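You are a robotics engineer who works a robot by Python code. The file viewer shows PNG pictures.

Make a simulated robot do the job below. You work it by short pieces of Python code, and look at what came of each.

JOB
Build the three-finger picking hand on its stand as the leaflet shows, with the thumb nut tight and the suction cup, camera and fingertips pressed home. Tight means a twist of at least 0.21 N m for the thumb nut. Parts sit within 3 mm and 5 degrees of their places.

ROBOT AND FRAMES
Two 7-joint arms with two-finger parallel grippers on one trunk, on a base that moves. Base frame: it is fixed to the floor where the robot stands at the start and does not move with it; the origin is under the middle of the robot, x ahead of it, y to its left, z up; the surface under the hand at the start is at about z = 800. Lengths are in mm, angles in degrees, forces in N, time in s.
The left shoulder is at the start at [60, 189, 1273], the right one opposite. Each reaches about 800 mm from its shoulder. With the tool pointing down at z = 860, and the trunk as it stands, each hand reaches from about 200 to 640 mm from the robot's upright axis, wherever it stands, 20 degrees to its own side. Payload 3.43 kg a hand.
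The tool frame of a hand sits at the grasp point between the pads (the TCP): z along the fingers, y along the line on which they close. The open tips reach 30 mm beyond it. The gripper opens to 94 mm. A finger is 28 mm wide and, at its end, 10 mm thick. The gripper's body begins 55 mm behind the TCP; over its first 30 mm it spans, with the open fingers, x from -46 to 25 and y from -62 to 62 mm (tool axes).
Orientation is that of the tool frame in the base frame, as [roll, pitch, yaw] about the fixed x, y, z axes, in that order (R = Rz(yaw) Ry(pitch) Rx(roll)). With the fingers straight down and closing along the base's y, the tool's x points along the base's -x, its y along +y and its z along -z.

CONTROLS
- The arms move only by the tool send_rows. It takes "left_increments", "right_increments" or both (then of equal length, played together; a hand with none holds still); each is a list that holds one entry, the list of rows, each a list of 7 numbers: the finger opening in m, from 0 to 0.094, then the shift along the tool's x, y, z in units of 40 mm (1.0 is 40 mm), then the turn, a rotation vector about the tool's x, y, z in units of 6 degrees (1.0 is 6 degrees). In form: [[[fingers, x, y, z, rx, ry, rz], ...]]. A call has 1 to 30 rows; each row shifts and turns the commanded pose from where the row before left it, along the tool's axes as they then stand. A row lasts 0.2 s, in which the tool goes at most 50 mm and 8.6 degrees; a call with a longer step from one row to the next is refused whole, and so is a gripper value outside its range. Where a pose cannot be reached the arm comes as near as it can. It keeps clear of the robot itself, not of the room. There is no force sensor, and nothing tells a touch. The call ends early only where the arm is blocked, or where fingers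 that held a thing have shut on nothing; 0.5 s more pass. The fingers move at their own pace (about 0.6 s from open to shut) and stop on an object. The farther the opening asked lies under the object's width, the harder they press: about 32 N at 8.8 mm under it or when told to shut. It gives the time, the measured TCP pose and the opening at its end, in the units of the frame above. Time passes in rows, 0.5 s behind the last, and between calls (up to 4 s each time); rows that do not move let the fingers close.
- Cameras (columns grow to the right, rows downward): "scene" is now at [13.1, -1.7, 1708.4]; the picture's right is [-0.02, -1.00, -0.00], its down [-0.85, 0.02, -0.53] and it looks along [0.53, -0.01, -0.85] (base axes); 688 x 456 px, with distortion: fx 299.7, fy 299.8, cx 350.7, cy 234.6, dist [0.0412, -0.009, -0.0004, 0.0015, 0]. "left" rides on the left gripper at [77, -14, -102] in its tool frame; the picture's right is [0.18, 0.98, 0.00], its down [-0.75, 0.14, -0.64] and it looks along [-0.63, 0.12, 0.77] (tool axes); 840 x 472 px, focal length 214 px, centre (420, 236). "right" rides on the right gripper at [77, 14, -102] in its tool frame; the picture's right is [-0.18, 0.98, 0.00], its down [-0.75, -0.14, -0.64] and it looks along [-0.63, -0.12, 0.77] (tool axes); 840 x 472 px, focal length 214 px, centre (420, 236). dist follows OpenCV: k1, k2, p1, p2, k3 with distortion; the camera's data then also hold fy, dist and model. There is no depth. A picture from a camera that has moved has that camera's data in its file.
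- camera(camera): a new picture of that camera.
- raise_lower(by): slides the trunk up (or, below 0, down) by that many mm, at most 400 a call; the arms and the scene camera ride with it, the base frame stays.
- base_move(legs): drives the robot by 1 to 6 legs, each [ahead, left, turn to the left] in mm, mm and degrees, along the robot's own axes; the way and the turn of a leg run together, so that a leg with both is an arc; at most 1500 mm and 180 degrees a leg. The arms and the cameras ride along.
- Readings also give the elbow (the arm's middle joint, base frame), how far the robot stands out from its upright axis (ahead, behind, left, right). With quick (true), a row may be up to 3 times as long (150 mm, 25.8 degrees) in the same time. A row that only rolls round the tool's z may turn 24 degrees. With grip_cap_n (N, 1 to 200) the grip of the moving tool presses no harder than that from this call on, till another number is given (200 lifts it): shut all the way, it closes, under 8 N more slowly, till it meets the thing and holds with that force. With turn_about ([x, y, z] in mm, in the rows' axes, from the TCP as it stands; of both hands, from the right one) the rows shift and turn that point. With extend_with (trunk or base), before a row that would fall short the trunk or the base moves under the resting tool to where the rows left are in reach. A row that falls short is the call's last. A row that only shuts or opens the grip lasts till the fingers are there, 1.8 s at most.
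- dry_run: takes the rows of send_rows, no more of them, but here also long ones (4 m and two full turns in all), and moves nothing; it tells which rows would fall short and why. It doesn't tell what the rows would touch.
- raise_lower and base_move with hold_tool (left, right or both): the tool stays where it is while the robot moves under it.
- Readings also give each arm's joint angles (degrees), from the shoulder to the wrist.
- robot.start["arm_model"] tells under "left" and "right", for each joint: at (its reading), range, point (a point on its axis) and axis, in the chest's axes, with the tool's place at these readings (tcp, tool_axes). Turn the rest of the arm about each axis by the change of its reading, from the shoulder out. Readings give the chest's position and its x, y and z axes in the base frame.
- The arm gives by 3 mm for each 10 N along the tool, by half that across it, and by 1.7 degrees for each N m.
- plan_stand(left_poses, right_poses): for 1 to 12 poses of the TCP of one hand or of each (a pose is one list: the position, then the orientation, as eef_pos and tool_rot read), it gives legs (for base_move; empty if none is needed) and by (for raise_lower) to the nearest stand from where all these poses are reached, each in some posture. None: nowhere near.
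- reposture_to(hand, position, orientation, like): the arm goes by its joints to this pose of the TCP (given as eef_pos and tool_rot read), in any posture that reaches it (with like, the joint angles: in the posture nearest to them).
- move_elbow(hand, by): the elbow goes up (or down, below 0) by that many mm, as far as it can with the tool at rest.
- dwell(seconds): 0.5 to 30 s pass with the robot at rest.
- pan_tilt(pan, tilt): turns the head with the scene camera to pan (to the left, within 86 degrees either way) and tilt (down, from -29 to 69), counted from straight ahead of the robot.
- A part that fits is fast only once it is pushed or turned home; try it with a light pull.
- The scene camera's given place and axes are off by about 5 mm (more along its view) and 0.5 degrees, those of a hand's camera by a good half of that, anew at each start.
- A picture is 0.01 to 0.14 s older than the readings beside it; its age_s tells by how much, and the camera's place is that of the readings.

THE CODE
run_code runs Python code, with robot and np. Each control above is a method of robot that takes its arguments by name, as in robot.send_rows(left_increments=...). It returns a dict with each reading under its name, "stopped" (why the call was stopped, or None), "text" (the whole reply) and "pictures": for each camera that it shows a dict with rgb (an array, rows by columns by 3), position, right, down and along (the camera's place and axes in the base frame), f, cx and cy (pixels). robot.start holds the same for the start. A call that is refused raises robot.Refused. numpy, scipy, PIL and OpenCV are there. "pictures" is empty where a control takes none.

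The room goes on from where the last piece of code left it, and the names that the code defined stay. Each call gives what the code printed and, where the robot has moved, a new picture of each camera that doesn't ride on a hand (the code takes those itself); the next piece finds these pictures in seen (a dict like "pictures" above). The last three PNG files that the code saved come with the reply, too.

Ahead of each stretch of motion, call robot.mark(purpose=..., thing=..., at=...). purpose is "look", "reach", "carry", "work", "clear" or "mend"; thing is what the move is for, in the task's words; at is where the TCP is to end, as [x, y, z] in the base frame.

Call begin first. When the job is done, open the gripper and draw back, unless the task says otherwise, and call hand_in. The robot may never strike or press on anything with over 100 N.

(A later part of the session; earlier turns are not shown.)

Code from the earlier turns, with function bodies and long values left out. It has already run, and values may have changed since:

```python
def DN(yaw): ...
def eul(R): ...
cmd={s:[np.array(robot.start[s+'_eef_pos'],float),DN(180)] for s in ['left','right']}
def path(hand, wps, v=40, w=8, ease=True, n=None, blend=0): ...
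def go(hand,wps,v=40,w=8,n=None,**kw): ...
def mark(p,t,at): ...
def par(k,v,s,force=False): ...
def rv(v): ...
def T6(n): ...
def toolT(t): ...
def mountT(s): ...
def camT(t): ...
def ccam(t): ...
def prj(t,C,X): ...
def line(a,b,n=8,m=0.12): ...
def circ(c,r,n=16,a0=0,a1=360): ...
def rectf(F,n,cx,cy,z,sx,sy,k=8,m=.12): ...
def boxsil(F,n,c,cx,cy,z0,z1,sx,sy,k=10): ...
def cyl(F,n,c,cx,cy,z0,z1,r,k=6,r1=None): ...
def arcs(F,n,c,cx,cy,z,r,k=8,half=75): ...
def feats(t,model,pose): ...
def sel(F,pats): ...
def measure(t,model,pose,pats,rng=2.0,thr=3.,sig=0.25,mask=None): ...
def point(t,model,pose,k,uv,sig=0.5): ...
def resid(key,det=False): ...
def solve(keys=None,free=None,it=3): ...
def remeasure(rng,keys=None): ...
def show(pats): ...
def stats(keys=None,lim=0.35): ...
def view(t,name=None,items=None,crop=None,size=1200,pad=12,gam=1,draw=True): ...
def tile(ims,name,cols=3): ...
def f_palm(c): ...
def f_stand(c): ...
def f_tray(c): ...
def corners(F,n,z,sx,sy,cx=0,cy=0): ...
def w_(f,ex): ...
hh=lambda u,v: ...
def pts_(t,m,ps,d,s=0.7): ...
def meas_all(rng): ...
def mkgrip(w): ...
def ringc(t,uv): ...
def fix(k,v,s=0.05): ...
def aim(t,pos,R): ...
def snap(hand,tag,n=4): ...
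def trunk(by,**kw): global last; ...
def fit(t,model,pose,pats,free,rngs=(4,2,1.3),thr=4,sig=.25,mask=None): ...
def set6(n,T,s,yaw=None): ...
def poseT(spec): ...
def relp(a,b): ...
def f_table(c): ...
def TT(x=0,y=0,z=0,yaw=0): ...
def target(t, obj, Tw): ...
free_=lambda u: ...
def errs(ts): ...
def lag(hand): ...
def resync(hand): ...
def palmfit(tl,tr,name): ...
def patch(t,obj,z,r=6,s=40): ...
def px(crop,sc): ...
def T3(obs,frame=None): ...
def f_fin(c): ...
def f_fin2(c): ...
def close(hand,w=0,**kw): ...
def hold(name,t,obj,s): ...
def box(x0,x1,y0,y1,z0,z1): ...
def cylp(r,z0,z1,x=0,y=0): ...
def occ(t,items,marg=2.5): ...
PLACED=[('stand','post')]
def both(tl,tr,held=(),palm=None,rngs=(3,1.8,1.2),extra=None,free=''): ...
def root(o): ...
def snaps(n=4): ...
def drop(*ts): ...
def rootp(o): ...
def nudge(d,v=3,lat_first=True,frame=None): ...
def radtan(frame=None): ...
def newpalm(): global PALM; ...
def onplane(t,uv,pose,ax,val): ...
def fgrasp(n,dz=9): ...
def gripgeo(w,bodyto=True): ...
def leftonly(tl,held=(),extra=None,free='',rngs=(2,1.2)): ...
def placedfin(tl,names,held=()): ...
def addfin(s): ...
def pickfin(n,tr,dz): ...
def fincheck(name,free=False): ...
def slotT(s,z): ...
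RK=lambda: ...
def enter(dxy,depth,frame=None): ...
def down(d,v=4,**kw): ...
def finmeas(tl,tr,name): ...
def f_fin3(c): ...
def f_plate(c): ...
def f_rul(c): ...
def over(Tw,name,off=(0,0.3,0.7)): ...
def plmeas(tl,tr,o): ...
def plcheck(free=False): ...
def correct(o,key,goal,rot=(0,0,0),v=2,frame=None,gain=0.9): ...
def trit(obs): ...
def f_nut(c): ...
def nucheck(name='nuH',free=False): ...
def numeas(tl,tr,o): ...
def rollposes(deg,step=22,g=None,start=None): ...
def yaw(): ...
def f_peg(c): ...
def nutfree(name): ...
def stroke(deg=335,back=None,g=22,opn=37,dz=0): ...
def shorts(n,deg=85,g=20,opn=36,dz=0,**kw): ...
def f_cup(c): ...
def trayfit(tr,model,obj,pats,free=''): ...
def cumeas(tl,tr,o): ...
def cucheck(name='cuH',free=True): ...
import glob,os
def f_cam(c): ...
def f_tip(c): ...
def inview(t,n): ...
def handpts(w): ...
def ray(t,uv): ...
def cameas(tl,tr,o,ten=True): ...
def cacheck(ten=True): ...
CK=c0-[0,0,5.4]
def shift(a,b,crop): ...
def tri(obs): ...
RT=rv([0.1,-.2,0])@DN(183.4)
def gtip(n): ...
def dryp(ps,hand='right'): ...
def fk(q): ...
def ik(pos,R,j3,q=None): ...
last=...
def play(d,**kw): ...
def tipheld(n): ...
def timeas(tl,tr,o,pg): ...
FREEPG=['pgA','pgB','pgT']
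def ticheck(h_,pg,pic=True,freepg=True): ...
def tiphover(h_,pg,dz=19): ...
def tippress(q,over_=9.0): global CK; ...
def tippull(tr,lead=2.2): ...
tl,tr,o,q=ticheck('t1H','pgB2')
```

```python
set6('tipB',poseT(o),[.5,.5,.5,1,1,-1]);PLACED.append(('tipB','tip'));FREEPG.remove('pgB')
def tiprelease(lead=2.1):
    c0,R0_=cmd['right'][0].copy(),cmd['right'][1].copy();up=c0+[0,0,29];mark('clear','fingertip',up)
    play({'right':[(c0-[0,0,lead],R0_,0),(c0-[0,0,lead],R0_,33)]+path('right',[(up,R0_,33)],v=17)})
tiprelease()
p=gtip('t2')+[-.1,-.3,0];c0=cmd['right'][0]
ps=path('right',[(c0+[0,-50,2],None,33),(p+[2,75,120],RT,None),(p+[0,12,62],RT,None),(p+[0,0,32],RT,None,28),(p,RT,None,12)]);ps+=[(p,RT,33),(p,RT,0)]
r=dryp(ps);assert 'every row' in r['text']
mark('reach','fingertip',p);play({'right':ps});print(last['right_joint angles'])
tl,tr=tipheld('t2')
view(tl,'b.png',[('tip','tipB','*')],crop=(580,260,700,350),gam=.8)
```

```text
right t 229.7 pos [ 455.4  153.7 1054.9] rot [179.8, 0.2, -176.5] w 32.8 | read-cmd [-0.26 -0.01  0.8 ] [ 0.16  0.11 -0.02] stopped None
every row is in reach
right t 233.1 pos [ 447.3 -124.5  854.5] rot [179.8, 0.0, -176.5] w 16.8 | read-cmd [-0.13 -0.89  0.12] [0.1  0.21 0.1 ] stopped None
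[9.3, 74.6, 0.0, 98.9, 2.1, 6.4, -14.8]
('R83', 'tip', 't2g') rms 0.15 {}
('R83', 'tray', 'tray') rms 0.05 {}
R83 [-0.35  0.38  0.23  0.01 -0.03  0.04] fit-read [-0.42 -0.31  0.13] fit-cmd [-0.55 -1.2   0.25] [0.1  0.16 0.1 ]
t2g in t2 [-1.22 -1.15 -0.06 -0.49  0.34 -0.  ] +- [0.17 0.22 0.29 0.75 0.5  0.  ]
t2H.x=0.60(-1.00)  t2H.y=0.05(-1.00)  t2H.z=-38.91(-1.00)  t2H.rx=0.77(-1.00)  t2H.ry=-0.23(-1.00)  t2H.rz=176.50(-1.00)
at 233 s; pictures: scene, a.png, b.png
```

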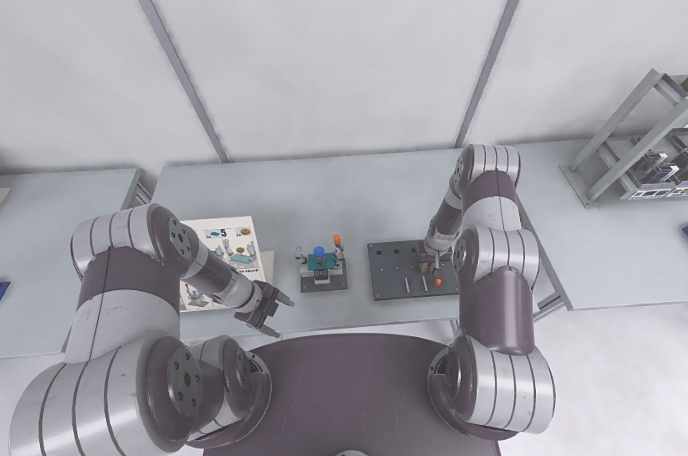

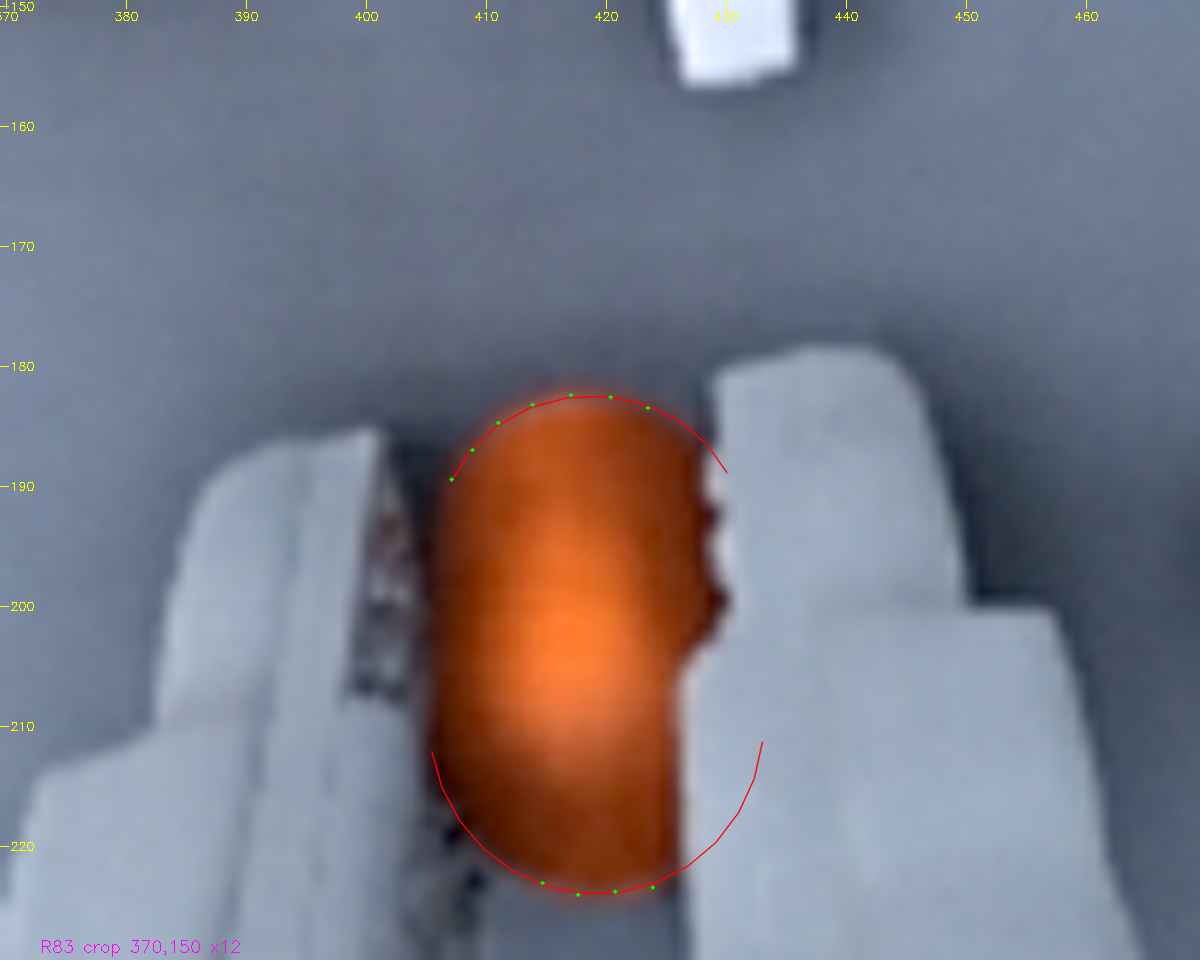

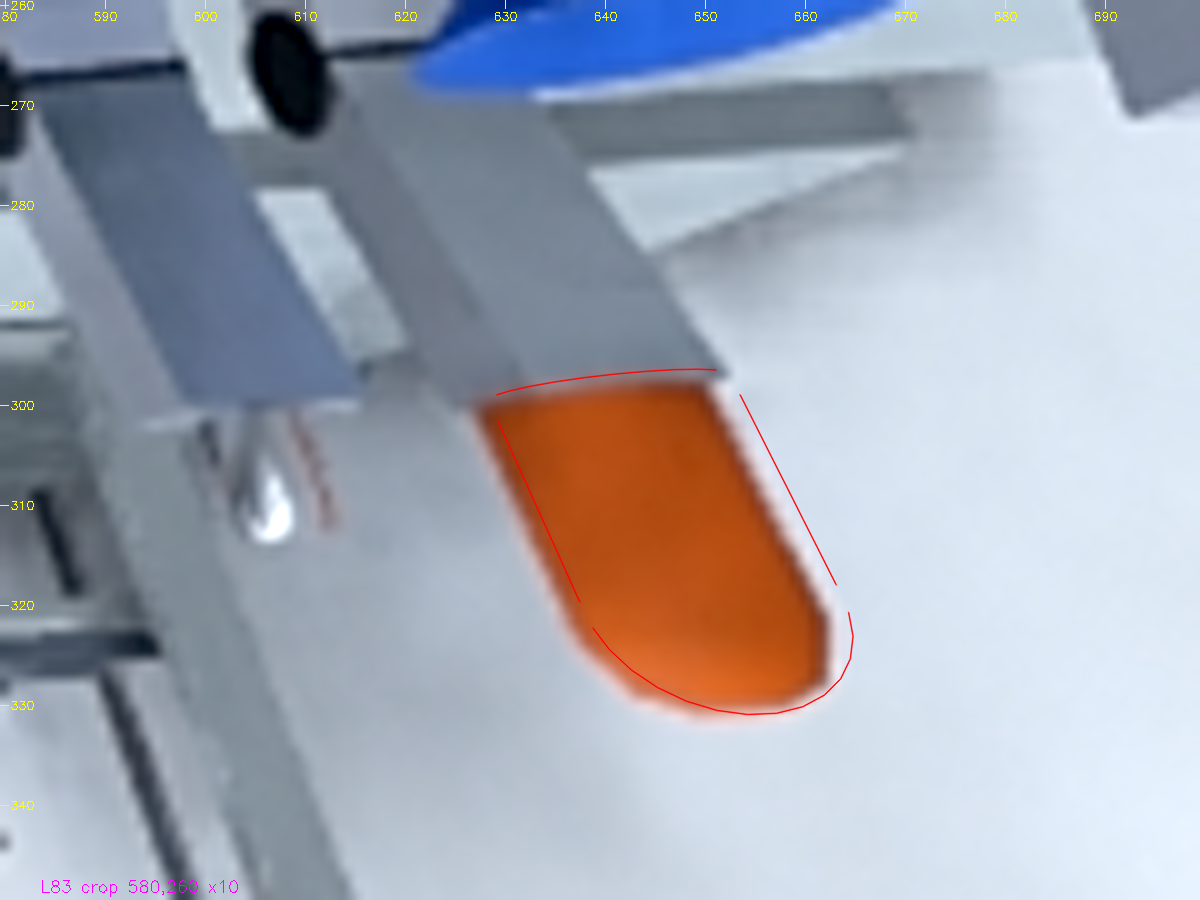

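```python
par('t2H.rx',0,.6,True)
set6('pgA2',(T6('pgA')[0]+[-.2,.4,0],T6('pgA')[1]),[.5,.5,.15,.3,.3,.5])
p,R=tiphover('t2H','pgA2',17.5);print(p,eul(R))
c0,R0_=cmd['right'][0].copy(),cmd['right'][1].copy()
wp=[(c0+[0,0.5,22],R0_,None,22),(c0+[0,25,80],R,None),(p+[6,-85,2],R,None),(p+[0,-32,17],R,None,30),(p+[0,-5,12],R,None,20),(p,R,None,10)]
ps=path('right',wp);r=dryp(ps);assert 'every row' in r['text']
mark('carry','fingertip',p);play({'right':ps})
tl,tr,o,q=ticheck('t2H','pgA2')
```

```text
[ 427.28  153.21 1040.8 ] [ 179.97    0.3  -176.5 ]
every row is in reach
right t 236.3 pos [ 427.6  152.4 1039.7] rot [179.9, 0.3, -176.5] w 16.8 | read-cmd [ 0.32 -0.81 -1.1 ] [0.07 0.01 0.  ] stopped None
L84/palm 0.26 L84/stand 0.12 L84/table 0.15 R84/palm 0.31 R84/stand 0.17 R84/tray 0.11 L84/tip 0.11 R84/tip 0.40 L84/peg 0.49 R84/peg 0.45 L84/peg 0.36 R84/peg 0.27
palm_8 in stand [-0.04  0.41 88.92  0.07  0.05  0.19] +- [0.1  0.11 0.09 0.03 0.03 0.12]
R84 [ 0.25  0.32  0.29 -0.04  0.06  0.01] fit-read [-0.16  0.27  0.28] fit-cmd [ 0.16 -0.54 -0.82] [-0.01  0.07 -0.04]
t2H@R84 in pgA2 [ 0.36  0.34 16.49 -0.17  0.47 -3.51] +- [0.17 0.25 0.14 0.63 0.75 0.49]
pgA2 in stand [-15.01 -53.02 178.36   0.03   0.02   0.09] +- [0.14 0.2  0.1  0.29 0.28 0.49]
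t2H.x=0.52(0.13)  t2H.y=0.11(0.17)  t2H.z=-38.82(0.19)  t2H.rx=0.13(0.56)  t2H.ry=-0.71(0.69)  t2H.rz=176.50(-1.00)
at 236 s; pictures: scene, a.png
```

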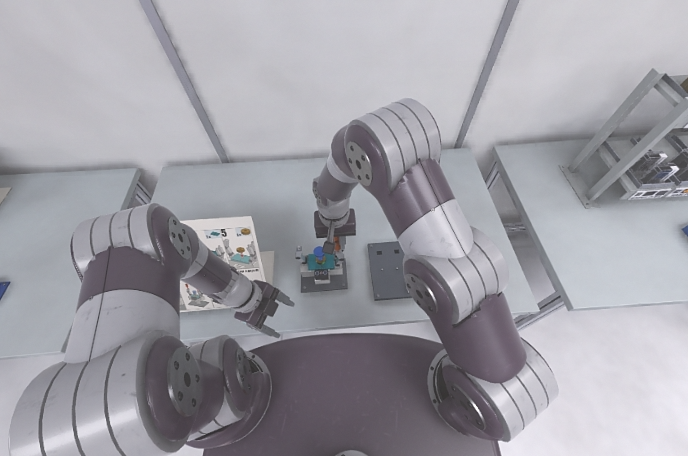

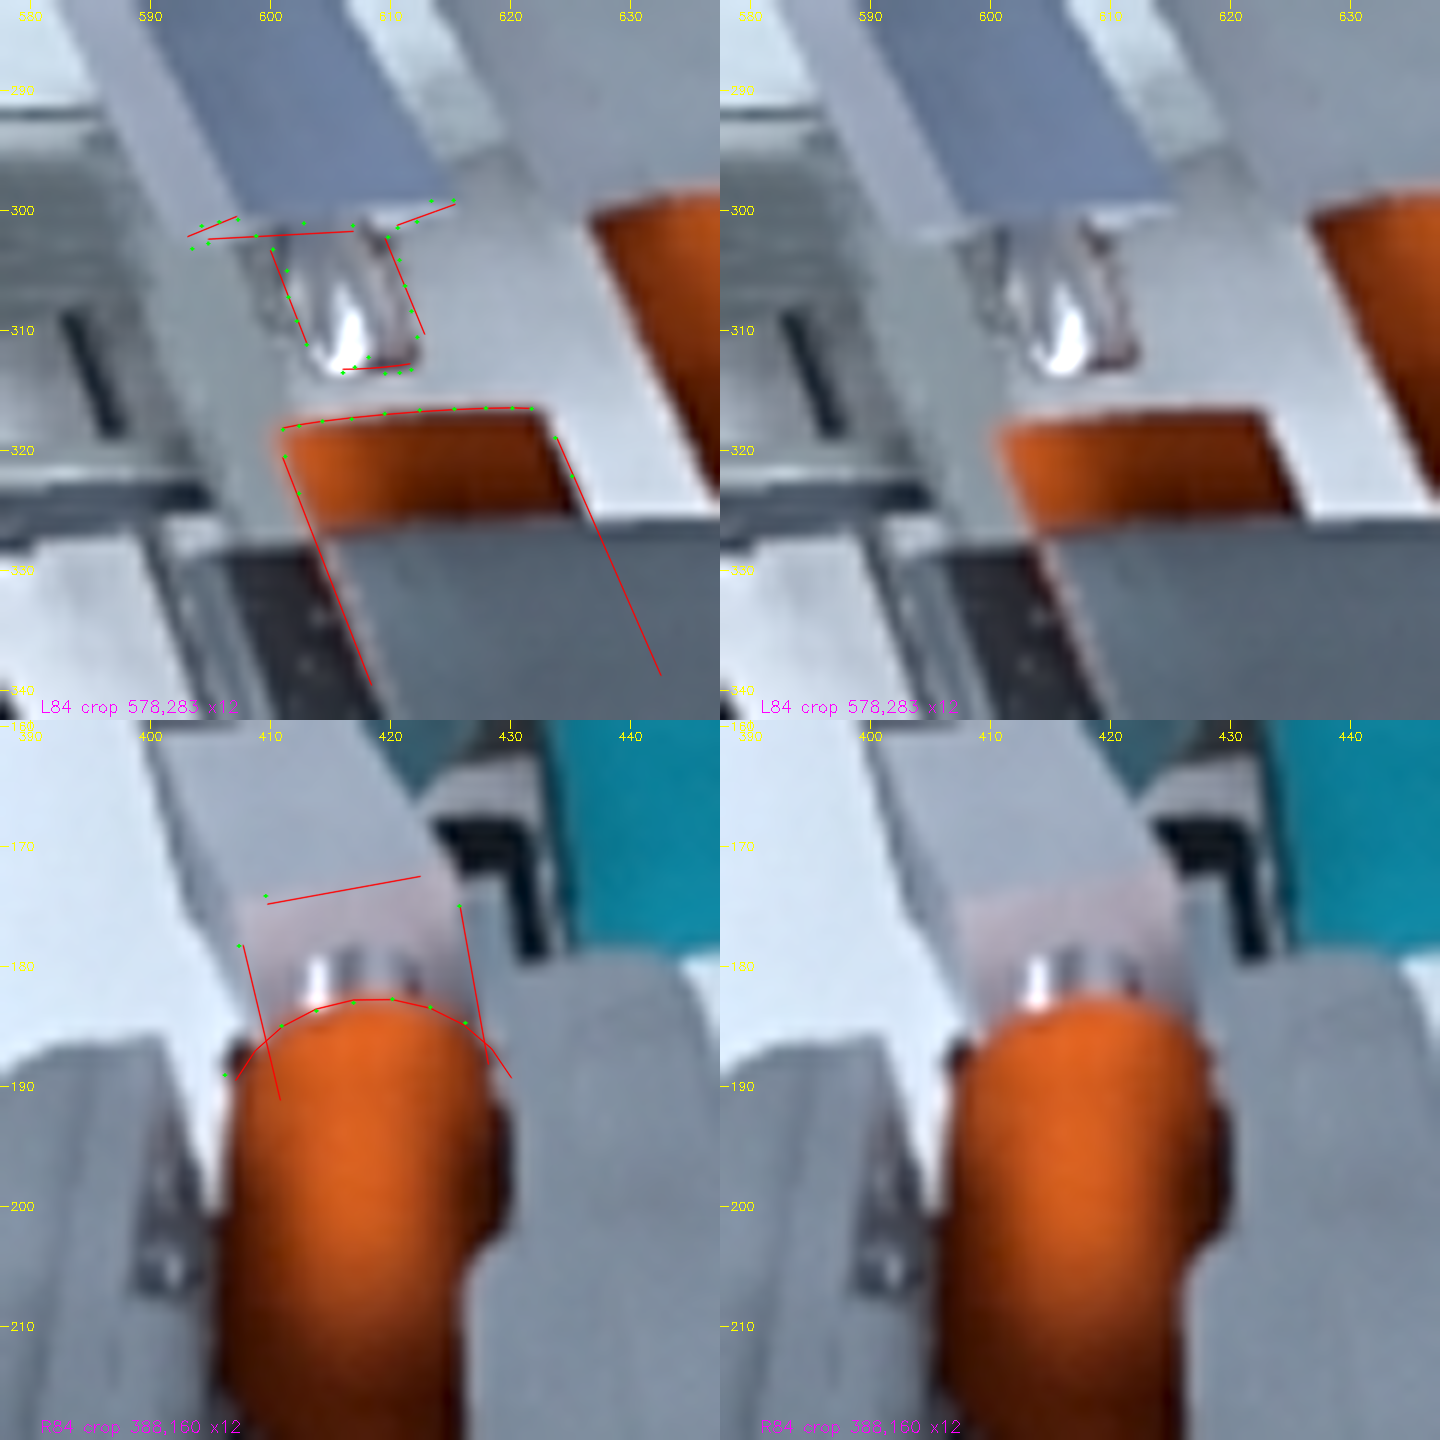

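```python
mark('work','fingertip',cmd['right'][0]-[0,0,9.5])
enter((-0.55,-0.35),9.5)
tl,tr,o,q=ticheck('t2H','pgA2');TF=tl
```

```text
right t 238.1 pos [ 427.5  152.7 1031.7] rot [179.8, 0.3, -176.5] w 16.8 | read-cmd [ 0.74 -0.13  0.4 ] [0.17 0.01 0.  ] stopped None
L85/palm 0.25 L85/stand 0.13 L85/table 0.14 R85/palm 0.48 R85/stand 0.20 R85/tray 0.12 L85/tip 0.10 R85/tip 0.11 L85/peg 0.63 R85/peg 0.12 L85/peg 0.41 R85/peg 0.26
palm_8 in stand [-0.26  0.32 88.93  0.08  0.05 -0.01] +- [0.1  0.13 0.09 0.03 0.03 0.11]
R85 [-0.25 -1.31 -0.23 -0.15  0.12 -0.04] fit-read [-0.1  -0.67 -0.55] fit-cmd [ 0.64 -0.8  -0.15] [-0.04  0.13 -0.05]
t2H@R85 in pgA2 [ 0.16 -0.36  7.74 -0.08  0.44 -3.52] +- [0.14 0.24 0.15 0.63 0.77 0.48]
pgA2 in stand [-15.11 -52.94 178.31   0.02   0.23   0.08] +- [0.12 0.21 0.11 0.29 0.29 0.48]
t2H.x=0.67(0.12)  t2H.y=0.07(0.14)  t2H.z=-38.79(0.19)  t2H.rx=0.03(0.57)  t2H.ry=-0.82(0.71)  t2H.rz=176.50(-1.00)
at 238 s; pictures: scene, a.png
```

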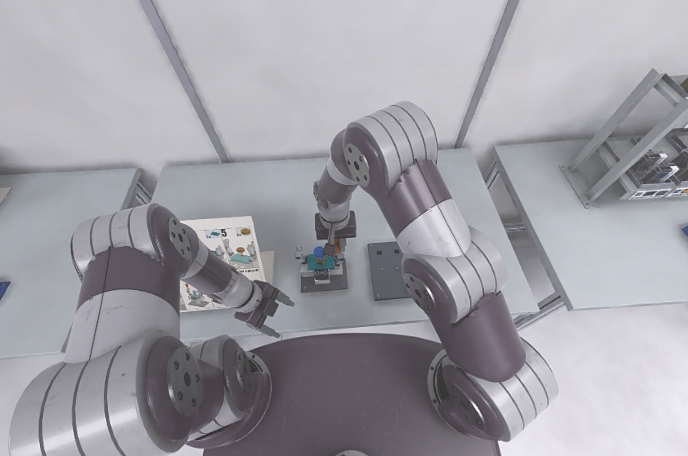

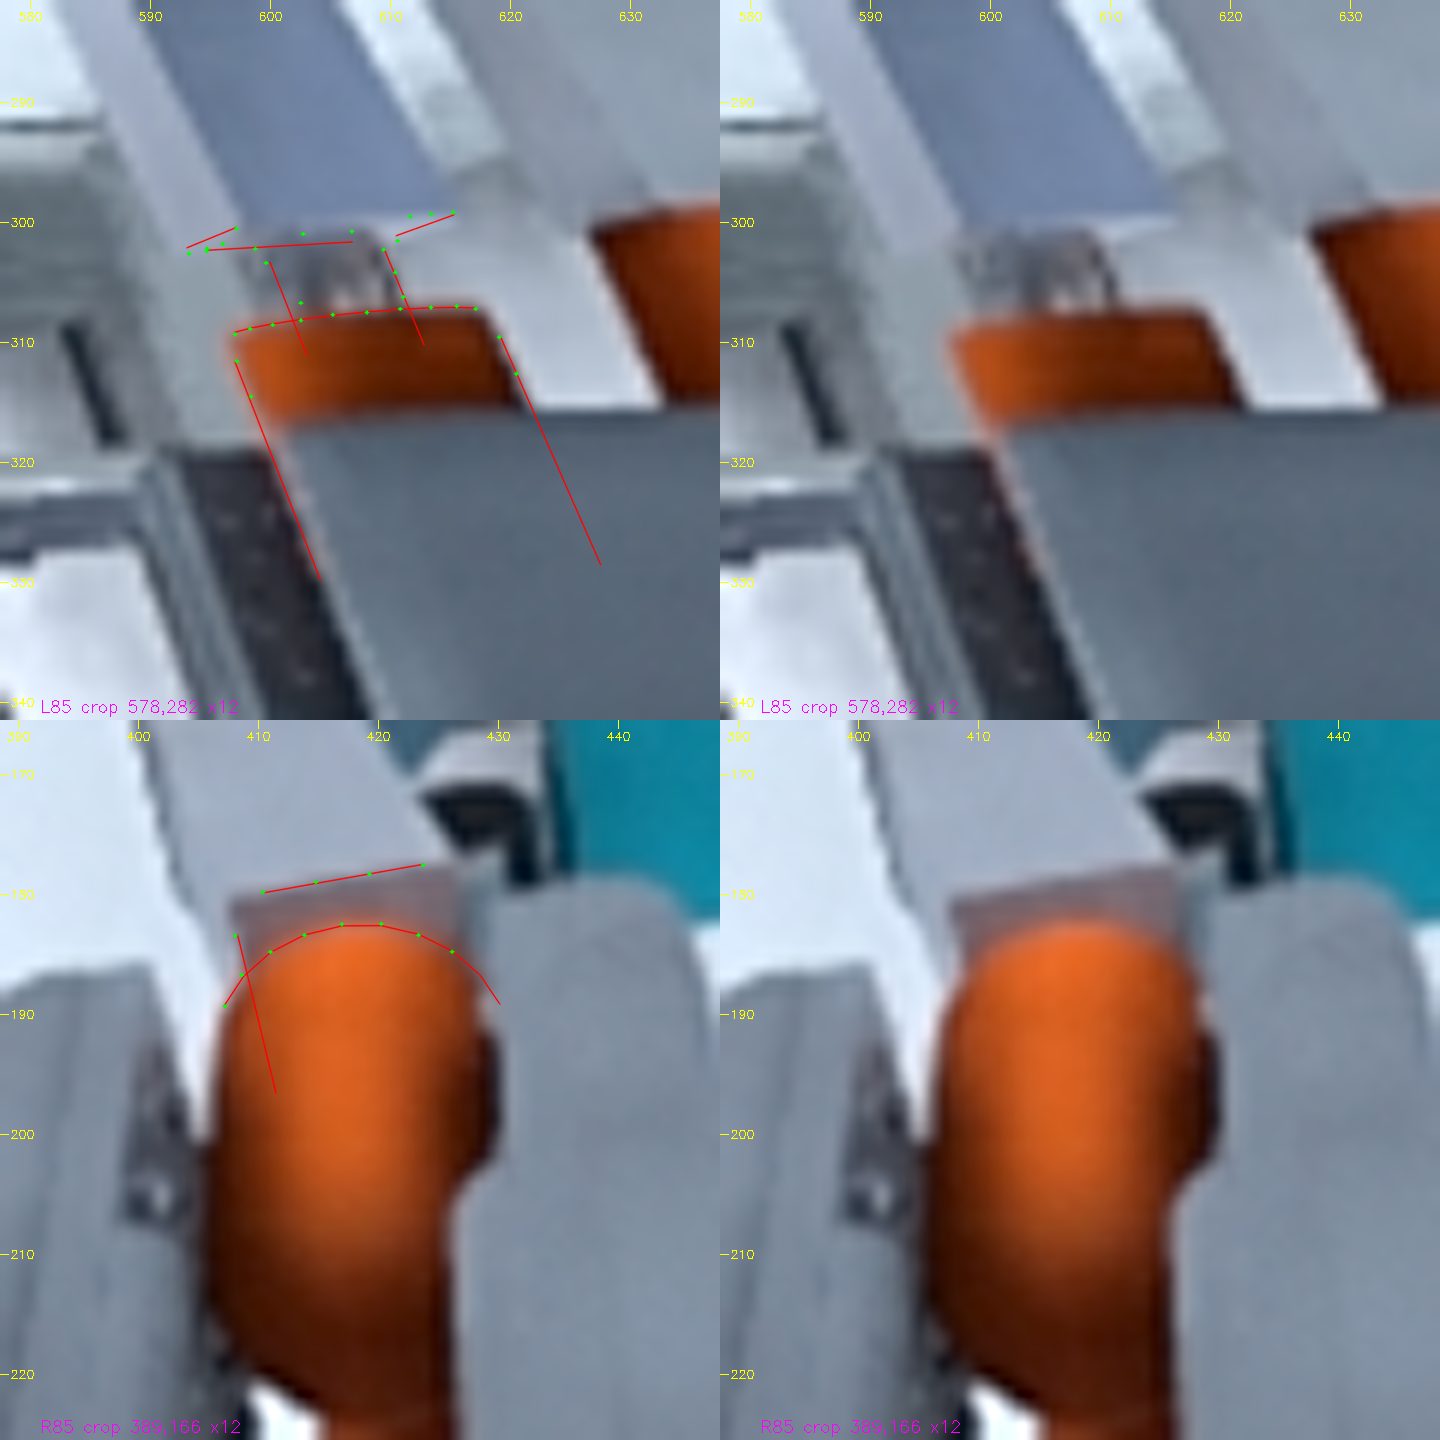

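```python
tippress(q)
tl,tr,o,q=ticheck('t2H','pgA2',freepg=False);TP=(tl,tr);print('trunk',shift(TF,tl,(660,180,750,260)))
if q[2]<0.9:
    os.replace('a.png','b.png');tippull(tr)
    tl,tr,o,q=ticheck('t2H','pgA2',freepg=False);print('trunk',shift(TF,tl,(660,180,750,260)))
```

```text
right t 239.9 pos [ 427.5  153.3 1025.4] rot [179.8, 0.5, -176.6] w 16.8 | read-cmd [ 0.74  0.47 10.84] [ 0.18 -0.19 -0.1 ] stopped None
L86/palm 0.29 L86/stand 0.08 L86/table 0.32 R86/palm 0.44 R86/stand 0.15 R86/tray 0.13 L86/tip 0.11 R86/tip 0.39 R86/peg 0.06 L86/peg 0.44 R86/peg 0.40
palm_8 in stand [-0.11  0.21 88.87  0.07  0.06 -0.1 ] +- [0.12 0.11 0.08 0.03 0.03 0.13]
R86 [ 0.43 -0.77 -0.62  0.03  0.03  0.03] fit-read [ 0.23 -0.76 -1.28] fit-cmd [ 0.98 -0.28  9.56] [ 0.17 -0.17 -0.07]
t2H@R86 in pgA2 [ 0.82  0.49  0.7  -0.01  0.01 -3.54] +- [0.13 0.17 0.14 0.52 0.65 0.02]
pgA2 in stand [-15.11 -52.94 178.31   0.02   0.23   0.08] +- [0. 0. 0. 0. 0. 0.]
t2H.x=0.62(0.13)  t2H.y=-0.17(0.15)  t2H.z=-38.80(0.18)  t2H.rx=0.17(0.51)  t2H.ry=-0.71(0.65)  t2H.rz=176.50(-1.00)
trunk [ 2.95 -1.48]
right t 240.7 pos [ 427.8  153.3 1025.6] rot [179.9, 0.2, -176.6] w 16.8 | read-cmd [ 1.04  0.47 -0.72] [ 0.06  0.11 -0.1 ] stopped None
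L87/palm 0.28 L87/stand 0.14 L87/table 0.14 R87/palm 0.41 R87/stand 0.18 R87/tray 0.14 L87/tip 0.17 R87/tip 0.38 R87/peg 0.29 L87/peg 0.48 R87/peg 0.47
palm_8 in stand [-0.17  0.33 88.89  0.07  0.05 -0.04] +- [0.12 0.11 0.08 0.03 0.03 0.13]
R87 [ 0.25 -0.59 -0.69 -0.02  0.01  0.09] fit-read [ 0.21 -0.58 -1.3 ] fit-cmd [ 1.25 -0.1  -2.02] [ 0.05  0.07 -0.03]
t2H@R87 in pgA2 [ 1.06  0.59  0.65 -0.07  0.34 -3.5 ] +- [0.13 0.17 0.14 0.52 0.65 0.02]
pgA2 in stand [-15.11 -52.94 178.31   0.02   0.23   0.08] +- [0. 0. 0. 0. 0. 0.]
t2H.x=0.50(0.13)  t2H.y=-0.17(0.15)  t2H.z=-39.03(0.19)  t2H.rx=0.11(0.52)  t2H.ry=-0.79(0.66)  t2H.rz=176.50(-1.00)
trunk [-0.83  0.42]
at 241 s; pictures: scene, b.png, a.png
```

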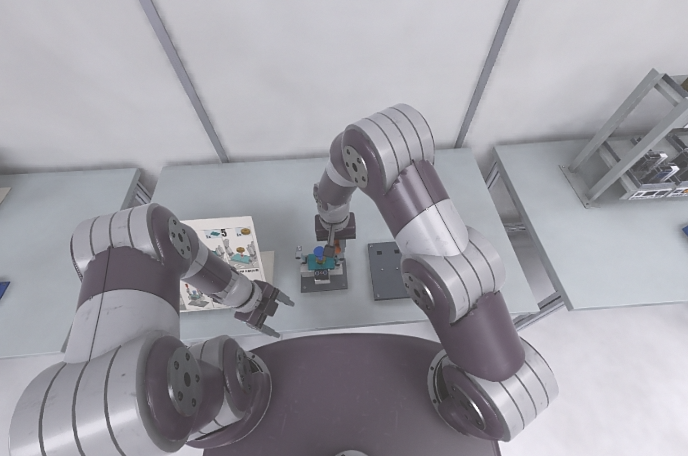

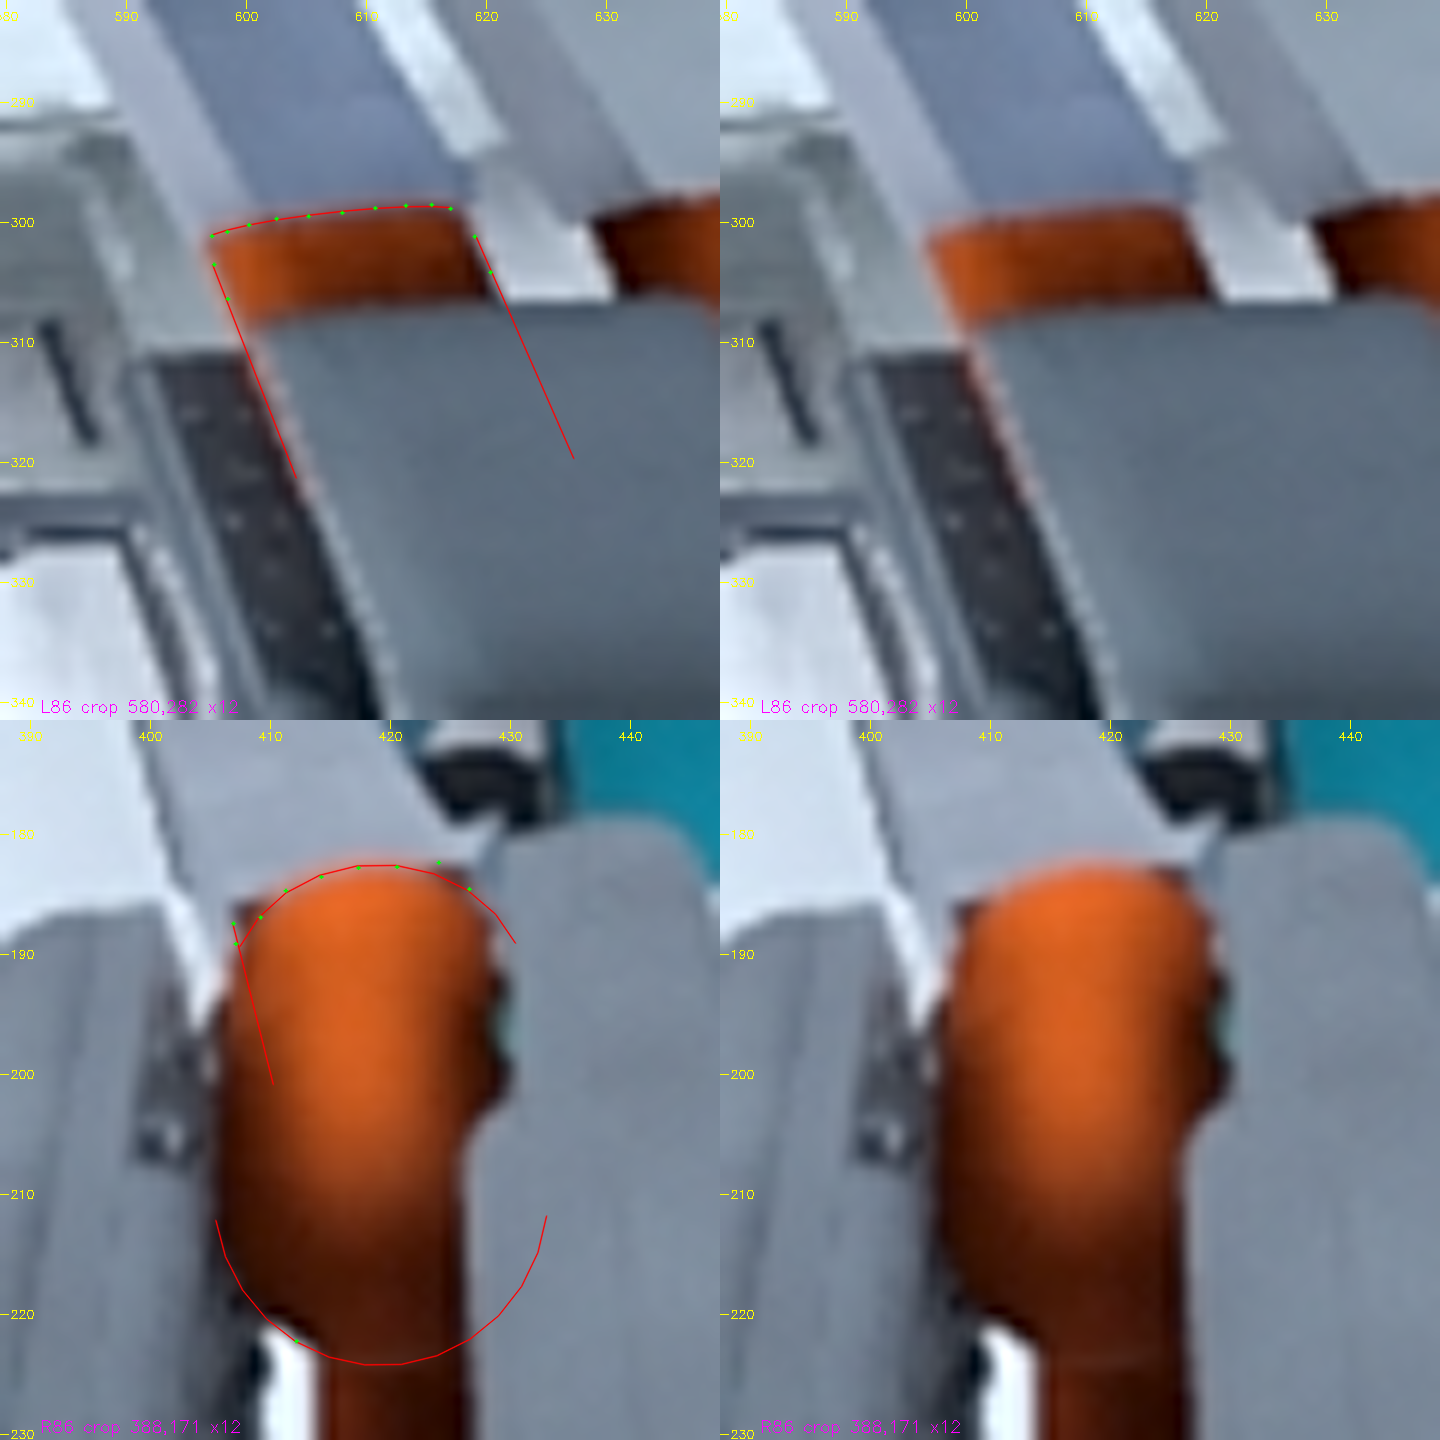

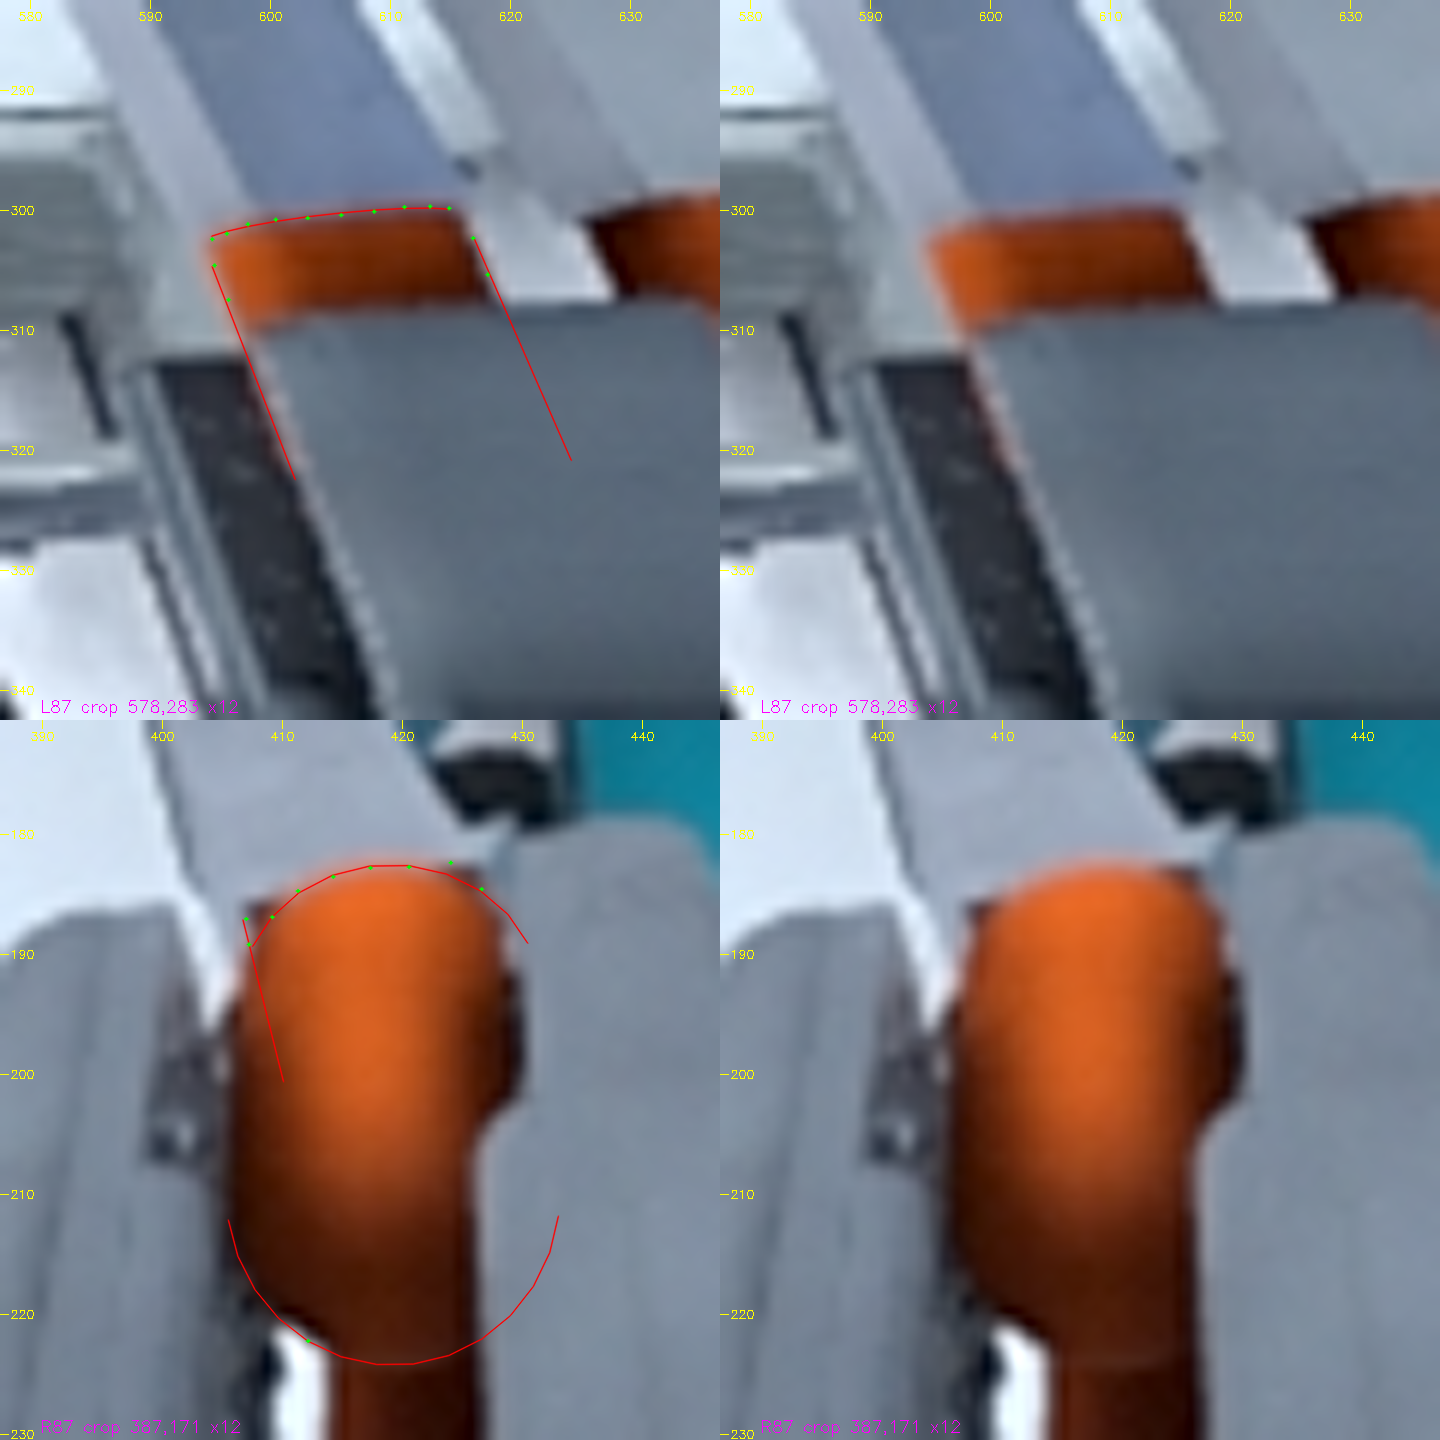

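```python
set6('tipA',poseT(o),[.5,.5,.5,1,1,-1]);PLACED.append(('tipA','tip'));FREEPG.remove('pgA')
tiprelease()
RV=DN(183.4);p=gtip('t3')+[.2,.1,0];c0=cmd['right'][0]
ps=path('right',[(c0+[3,-50,2],RV,33),(p+[16,75,115],RV,None),(p+[2,12,62],RV,None),(p+[0,0,32],RV,None,28),(p,RV,None,12)]);ps+=[(p,RV,33)]
sv=cmd['right'];cmd['right']=[p,RV];pT=T6('pgT')[0]+[0,0,56]
back=path('right',[(p+[0,0,22],RV,None,22),(p+[8,25,80],RV,None),([432,80,1066],RV,None),(pT+[0,-32,28],RV,None)],v=48);cmd['right']=sv
print(len(ps),len(back));r=dryp((ps+back)[:30]);assert 'every row' in r['text']
mark('reach','fingertip',p);play({'right':ps+[(p,RV,0)]});print(last['right_joint angles'])
tl,tr=tipheld('t3')
view(tl,'b.png',[],crop=(580,260,700,350),gam=.8)
```

```text
right t 242.2 pos [ 428.5  153.  1056.5] rot [179.9, 0.3, -176.5] w 32.8 | read-cmd [1.74 0.17 1.18] [0.07 0.01 0.  ] stopped None
15 12
every row is in reach
right t 246.7 pos [ 394.  -152.   855.4] rot [-180.0, 0.0, -176.6] w 16.5 | read-cmd [-0.27 -0.35  0.96] [-0. -0. -0.] stopped None
[15.0, 71.8, 2.9, 108.2, 1.2, -3.0, -19.4]
('R88', 'tip', 't3g') rms 0.16 {}
('R88', 'tray', 'tray') rms 0.05 {}
R88 [ 0.07 -0.07 -0.42  0.    0.02 -0.02] fit-read [-0.01  0.43 -0.7 ] fit-cmd [-0.29  0.08  0.26] [-0.02  0.   -0.06]
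t3g in t3 [-0.11  0.44  0.1  -0.36  1.34 -0.  ] +- [0.47 0.22 0.29 0.76 0.52 0.01]
t3H.x=0.02(-1.00)  t3H.y=0.02(-1.00)  t3H.z=-38.77(-1.00)  t3H.rx=0.49(-1.00)  t3H.ry=-1.30(-1.00)  t3H.rz=176.66(-1.00)
at 247 s; pictures: scene, a.png, b.png
```

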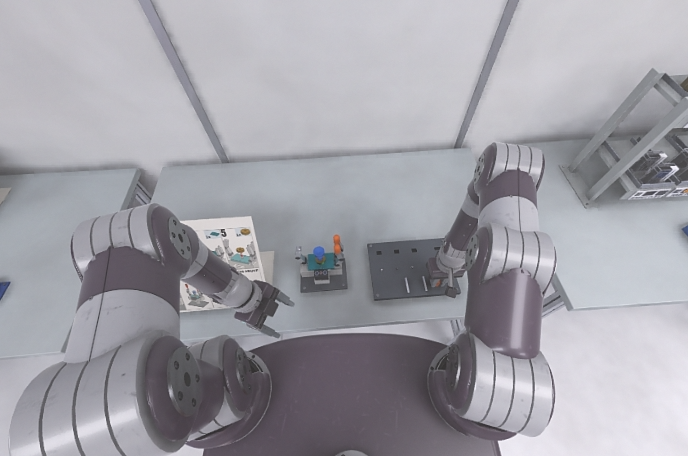

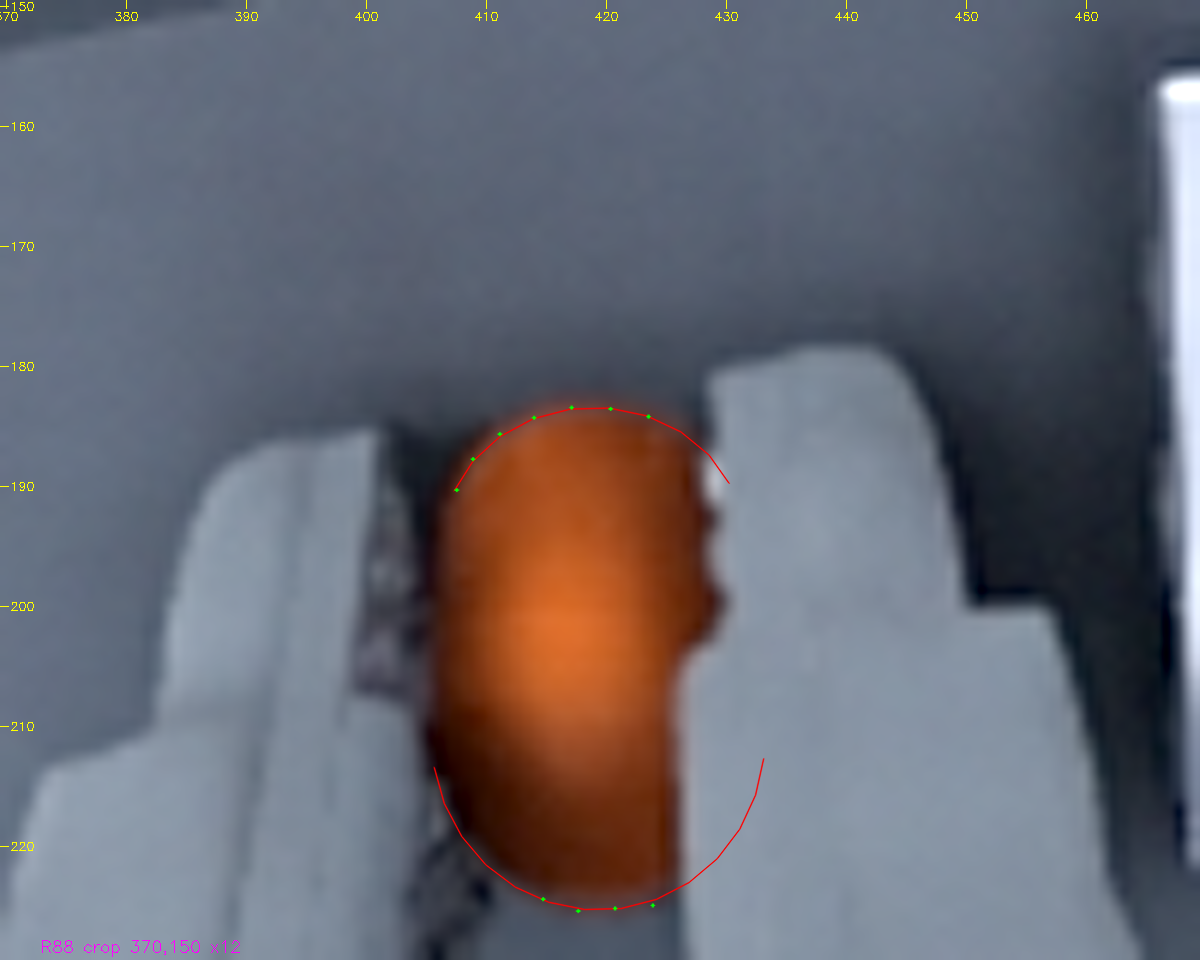

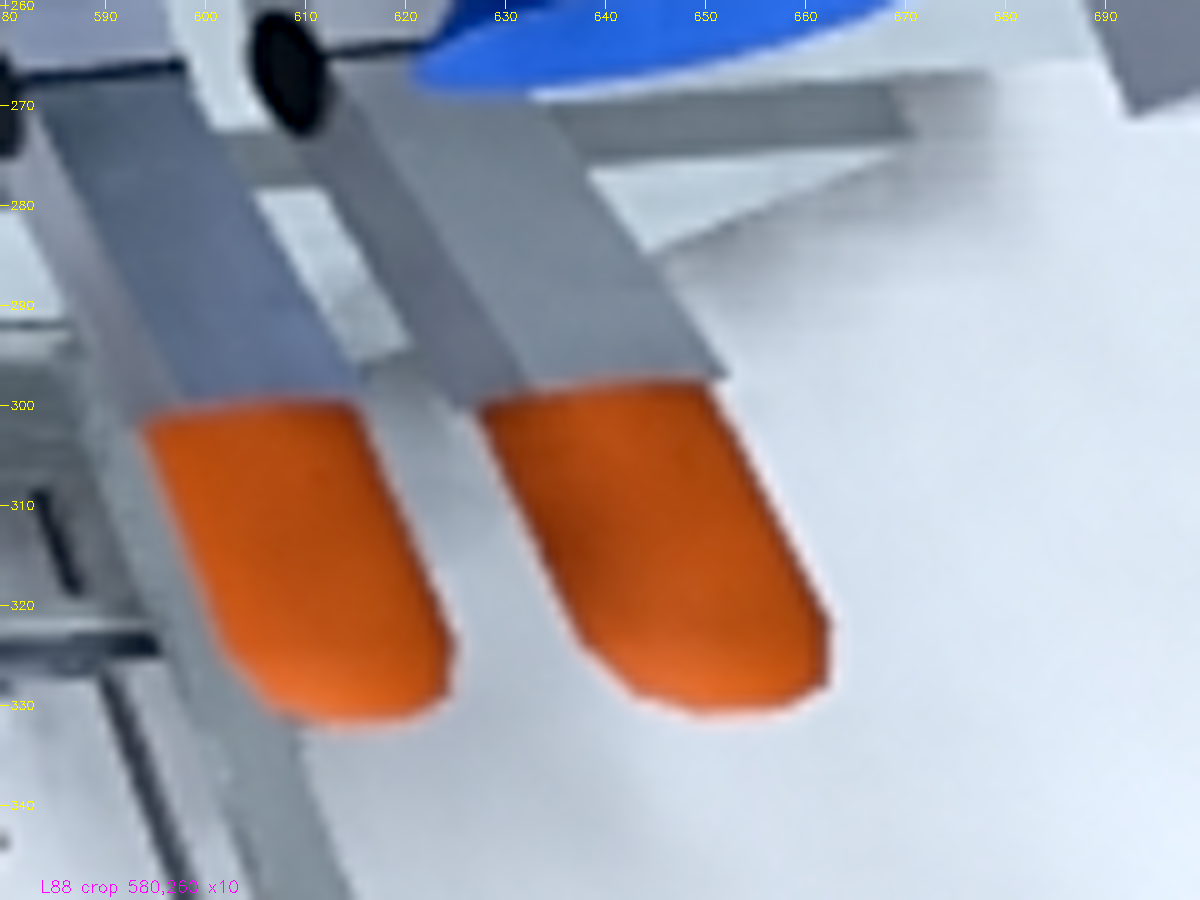

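```python
par('t3H.rx',0,.6,True);par('t3H.ry',-.6,1,True)
set6('pgT2',T6('pgT'),[.5,.5,.15,.3,.3,.5])
p,R=tiphover('t3H','pgT2',17.5);R=rv([0,-.15,0])@R;print(p,eul(R))
c0,R0_=cmd['right'][0].copy(),cmd['right'][1].copy()
wp=[(c0+[0,0,22],R0_,None,22),(c0+[10,25,80],R0_,None),([428,30,1045],R0_,None),([436,105,1074],R,None),([p[0]+1,p[1]-60,1074],R,None),(p+[0,-20,24],R,None,30),(p+[0,-4,12],R,None,20),(p,R,None,10)]
ps=path('right',wp);r=dryp(ps);assert 'every row' in r['text']
mark('carry','fingertip',p);play({'right':ps});print(last['right_joint angles'])
tl,tr,o,q=ticheck('t3H','pgT2')
```

```text
[ 435.69  259.26 1040.93] [ 179.98    0.45 -176.66]
every row is in reach
right t 250.6 pos [ 436.3  261.1 1042.5] rot [-179.9, 0.4, -176.7] w 16.5 | read-cmd [0.61 1.84 1.57] [-0.13  0.04 -0.04] stopped None
[-41.6, 59.4, -8.3, 87.7, -0.5, 40.8, 38.7]
L89/palm 0.32 L89/stand 0.10 L89/table 0.19 R89/palm 0.43 R89/stand 0.09 R89/tray 0.10 L89/tip 0.16 R89/tip 0.17 L89/peg 0.47 R89/peg 0.33
palm_8 in stand [-0.05  1.12 89.05  0.07  0.05  0.28] +- [0.13 0.15 0.09 0.03 0.03 0.11]
R89 [ 0.41 -1.08  0.45 -0.02  0.06  0.01] fit-read [ 0.14 -1.23 -0.85] fit-cmd [0.75 0.61 0.72] [-0.11  0.08 -0.01]
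t3H@R89 in pgT2 [ 0.94  0.91 18.15  0.24 -0.59 -3.42] +- [0.18 0.2  0.09 0.47 0.4  0.49]
pgT2 in stand [  0.53  53.04 178.64  -0.04  -0.04   0.02] +- [0.21 0.21 0.1  0.27 0.24 0.49]
t3H.x=-0.17(0.15)  t3H.y=-0.13(0.13)  t3H.z=-38.55(0.25)  t3H.rx=-0.25(0.39)  t3H.ry=0.30(0.32)  t3H.rz=176.66(-1.00)
at 251 s; pictures: scene, a.png
```

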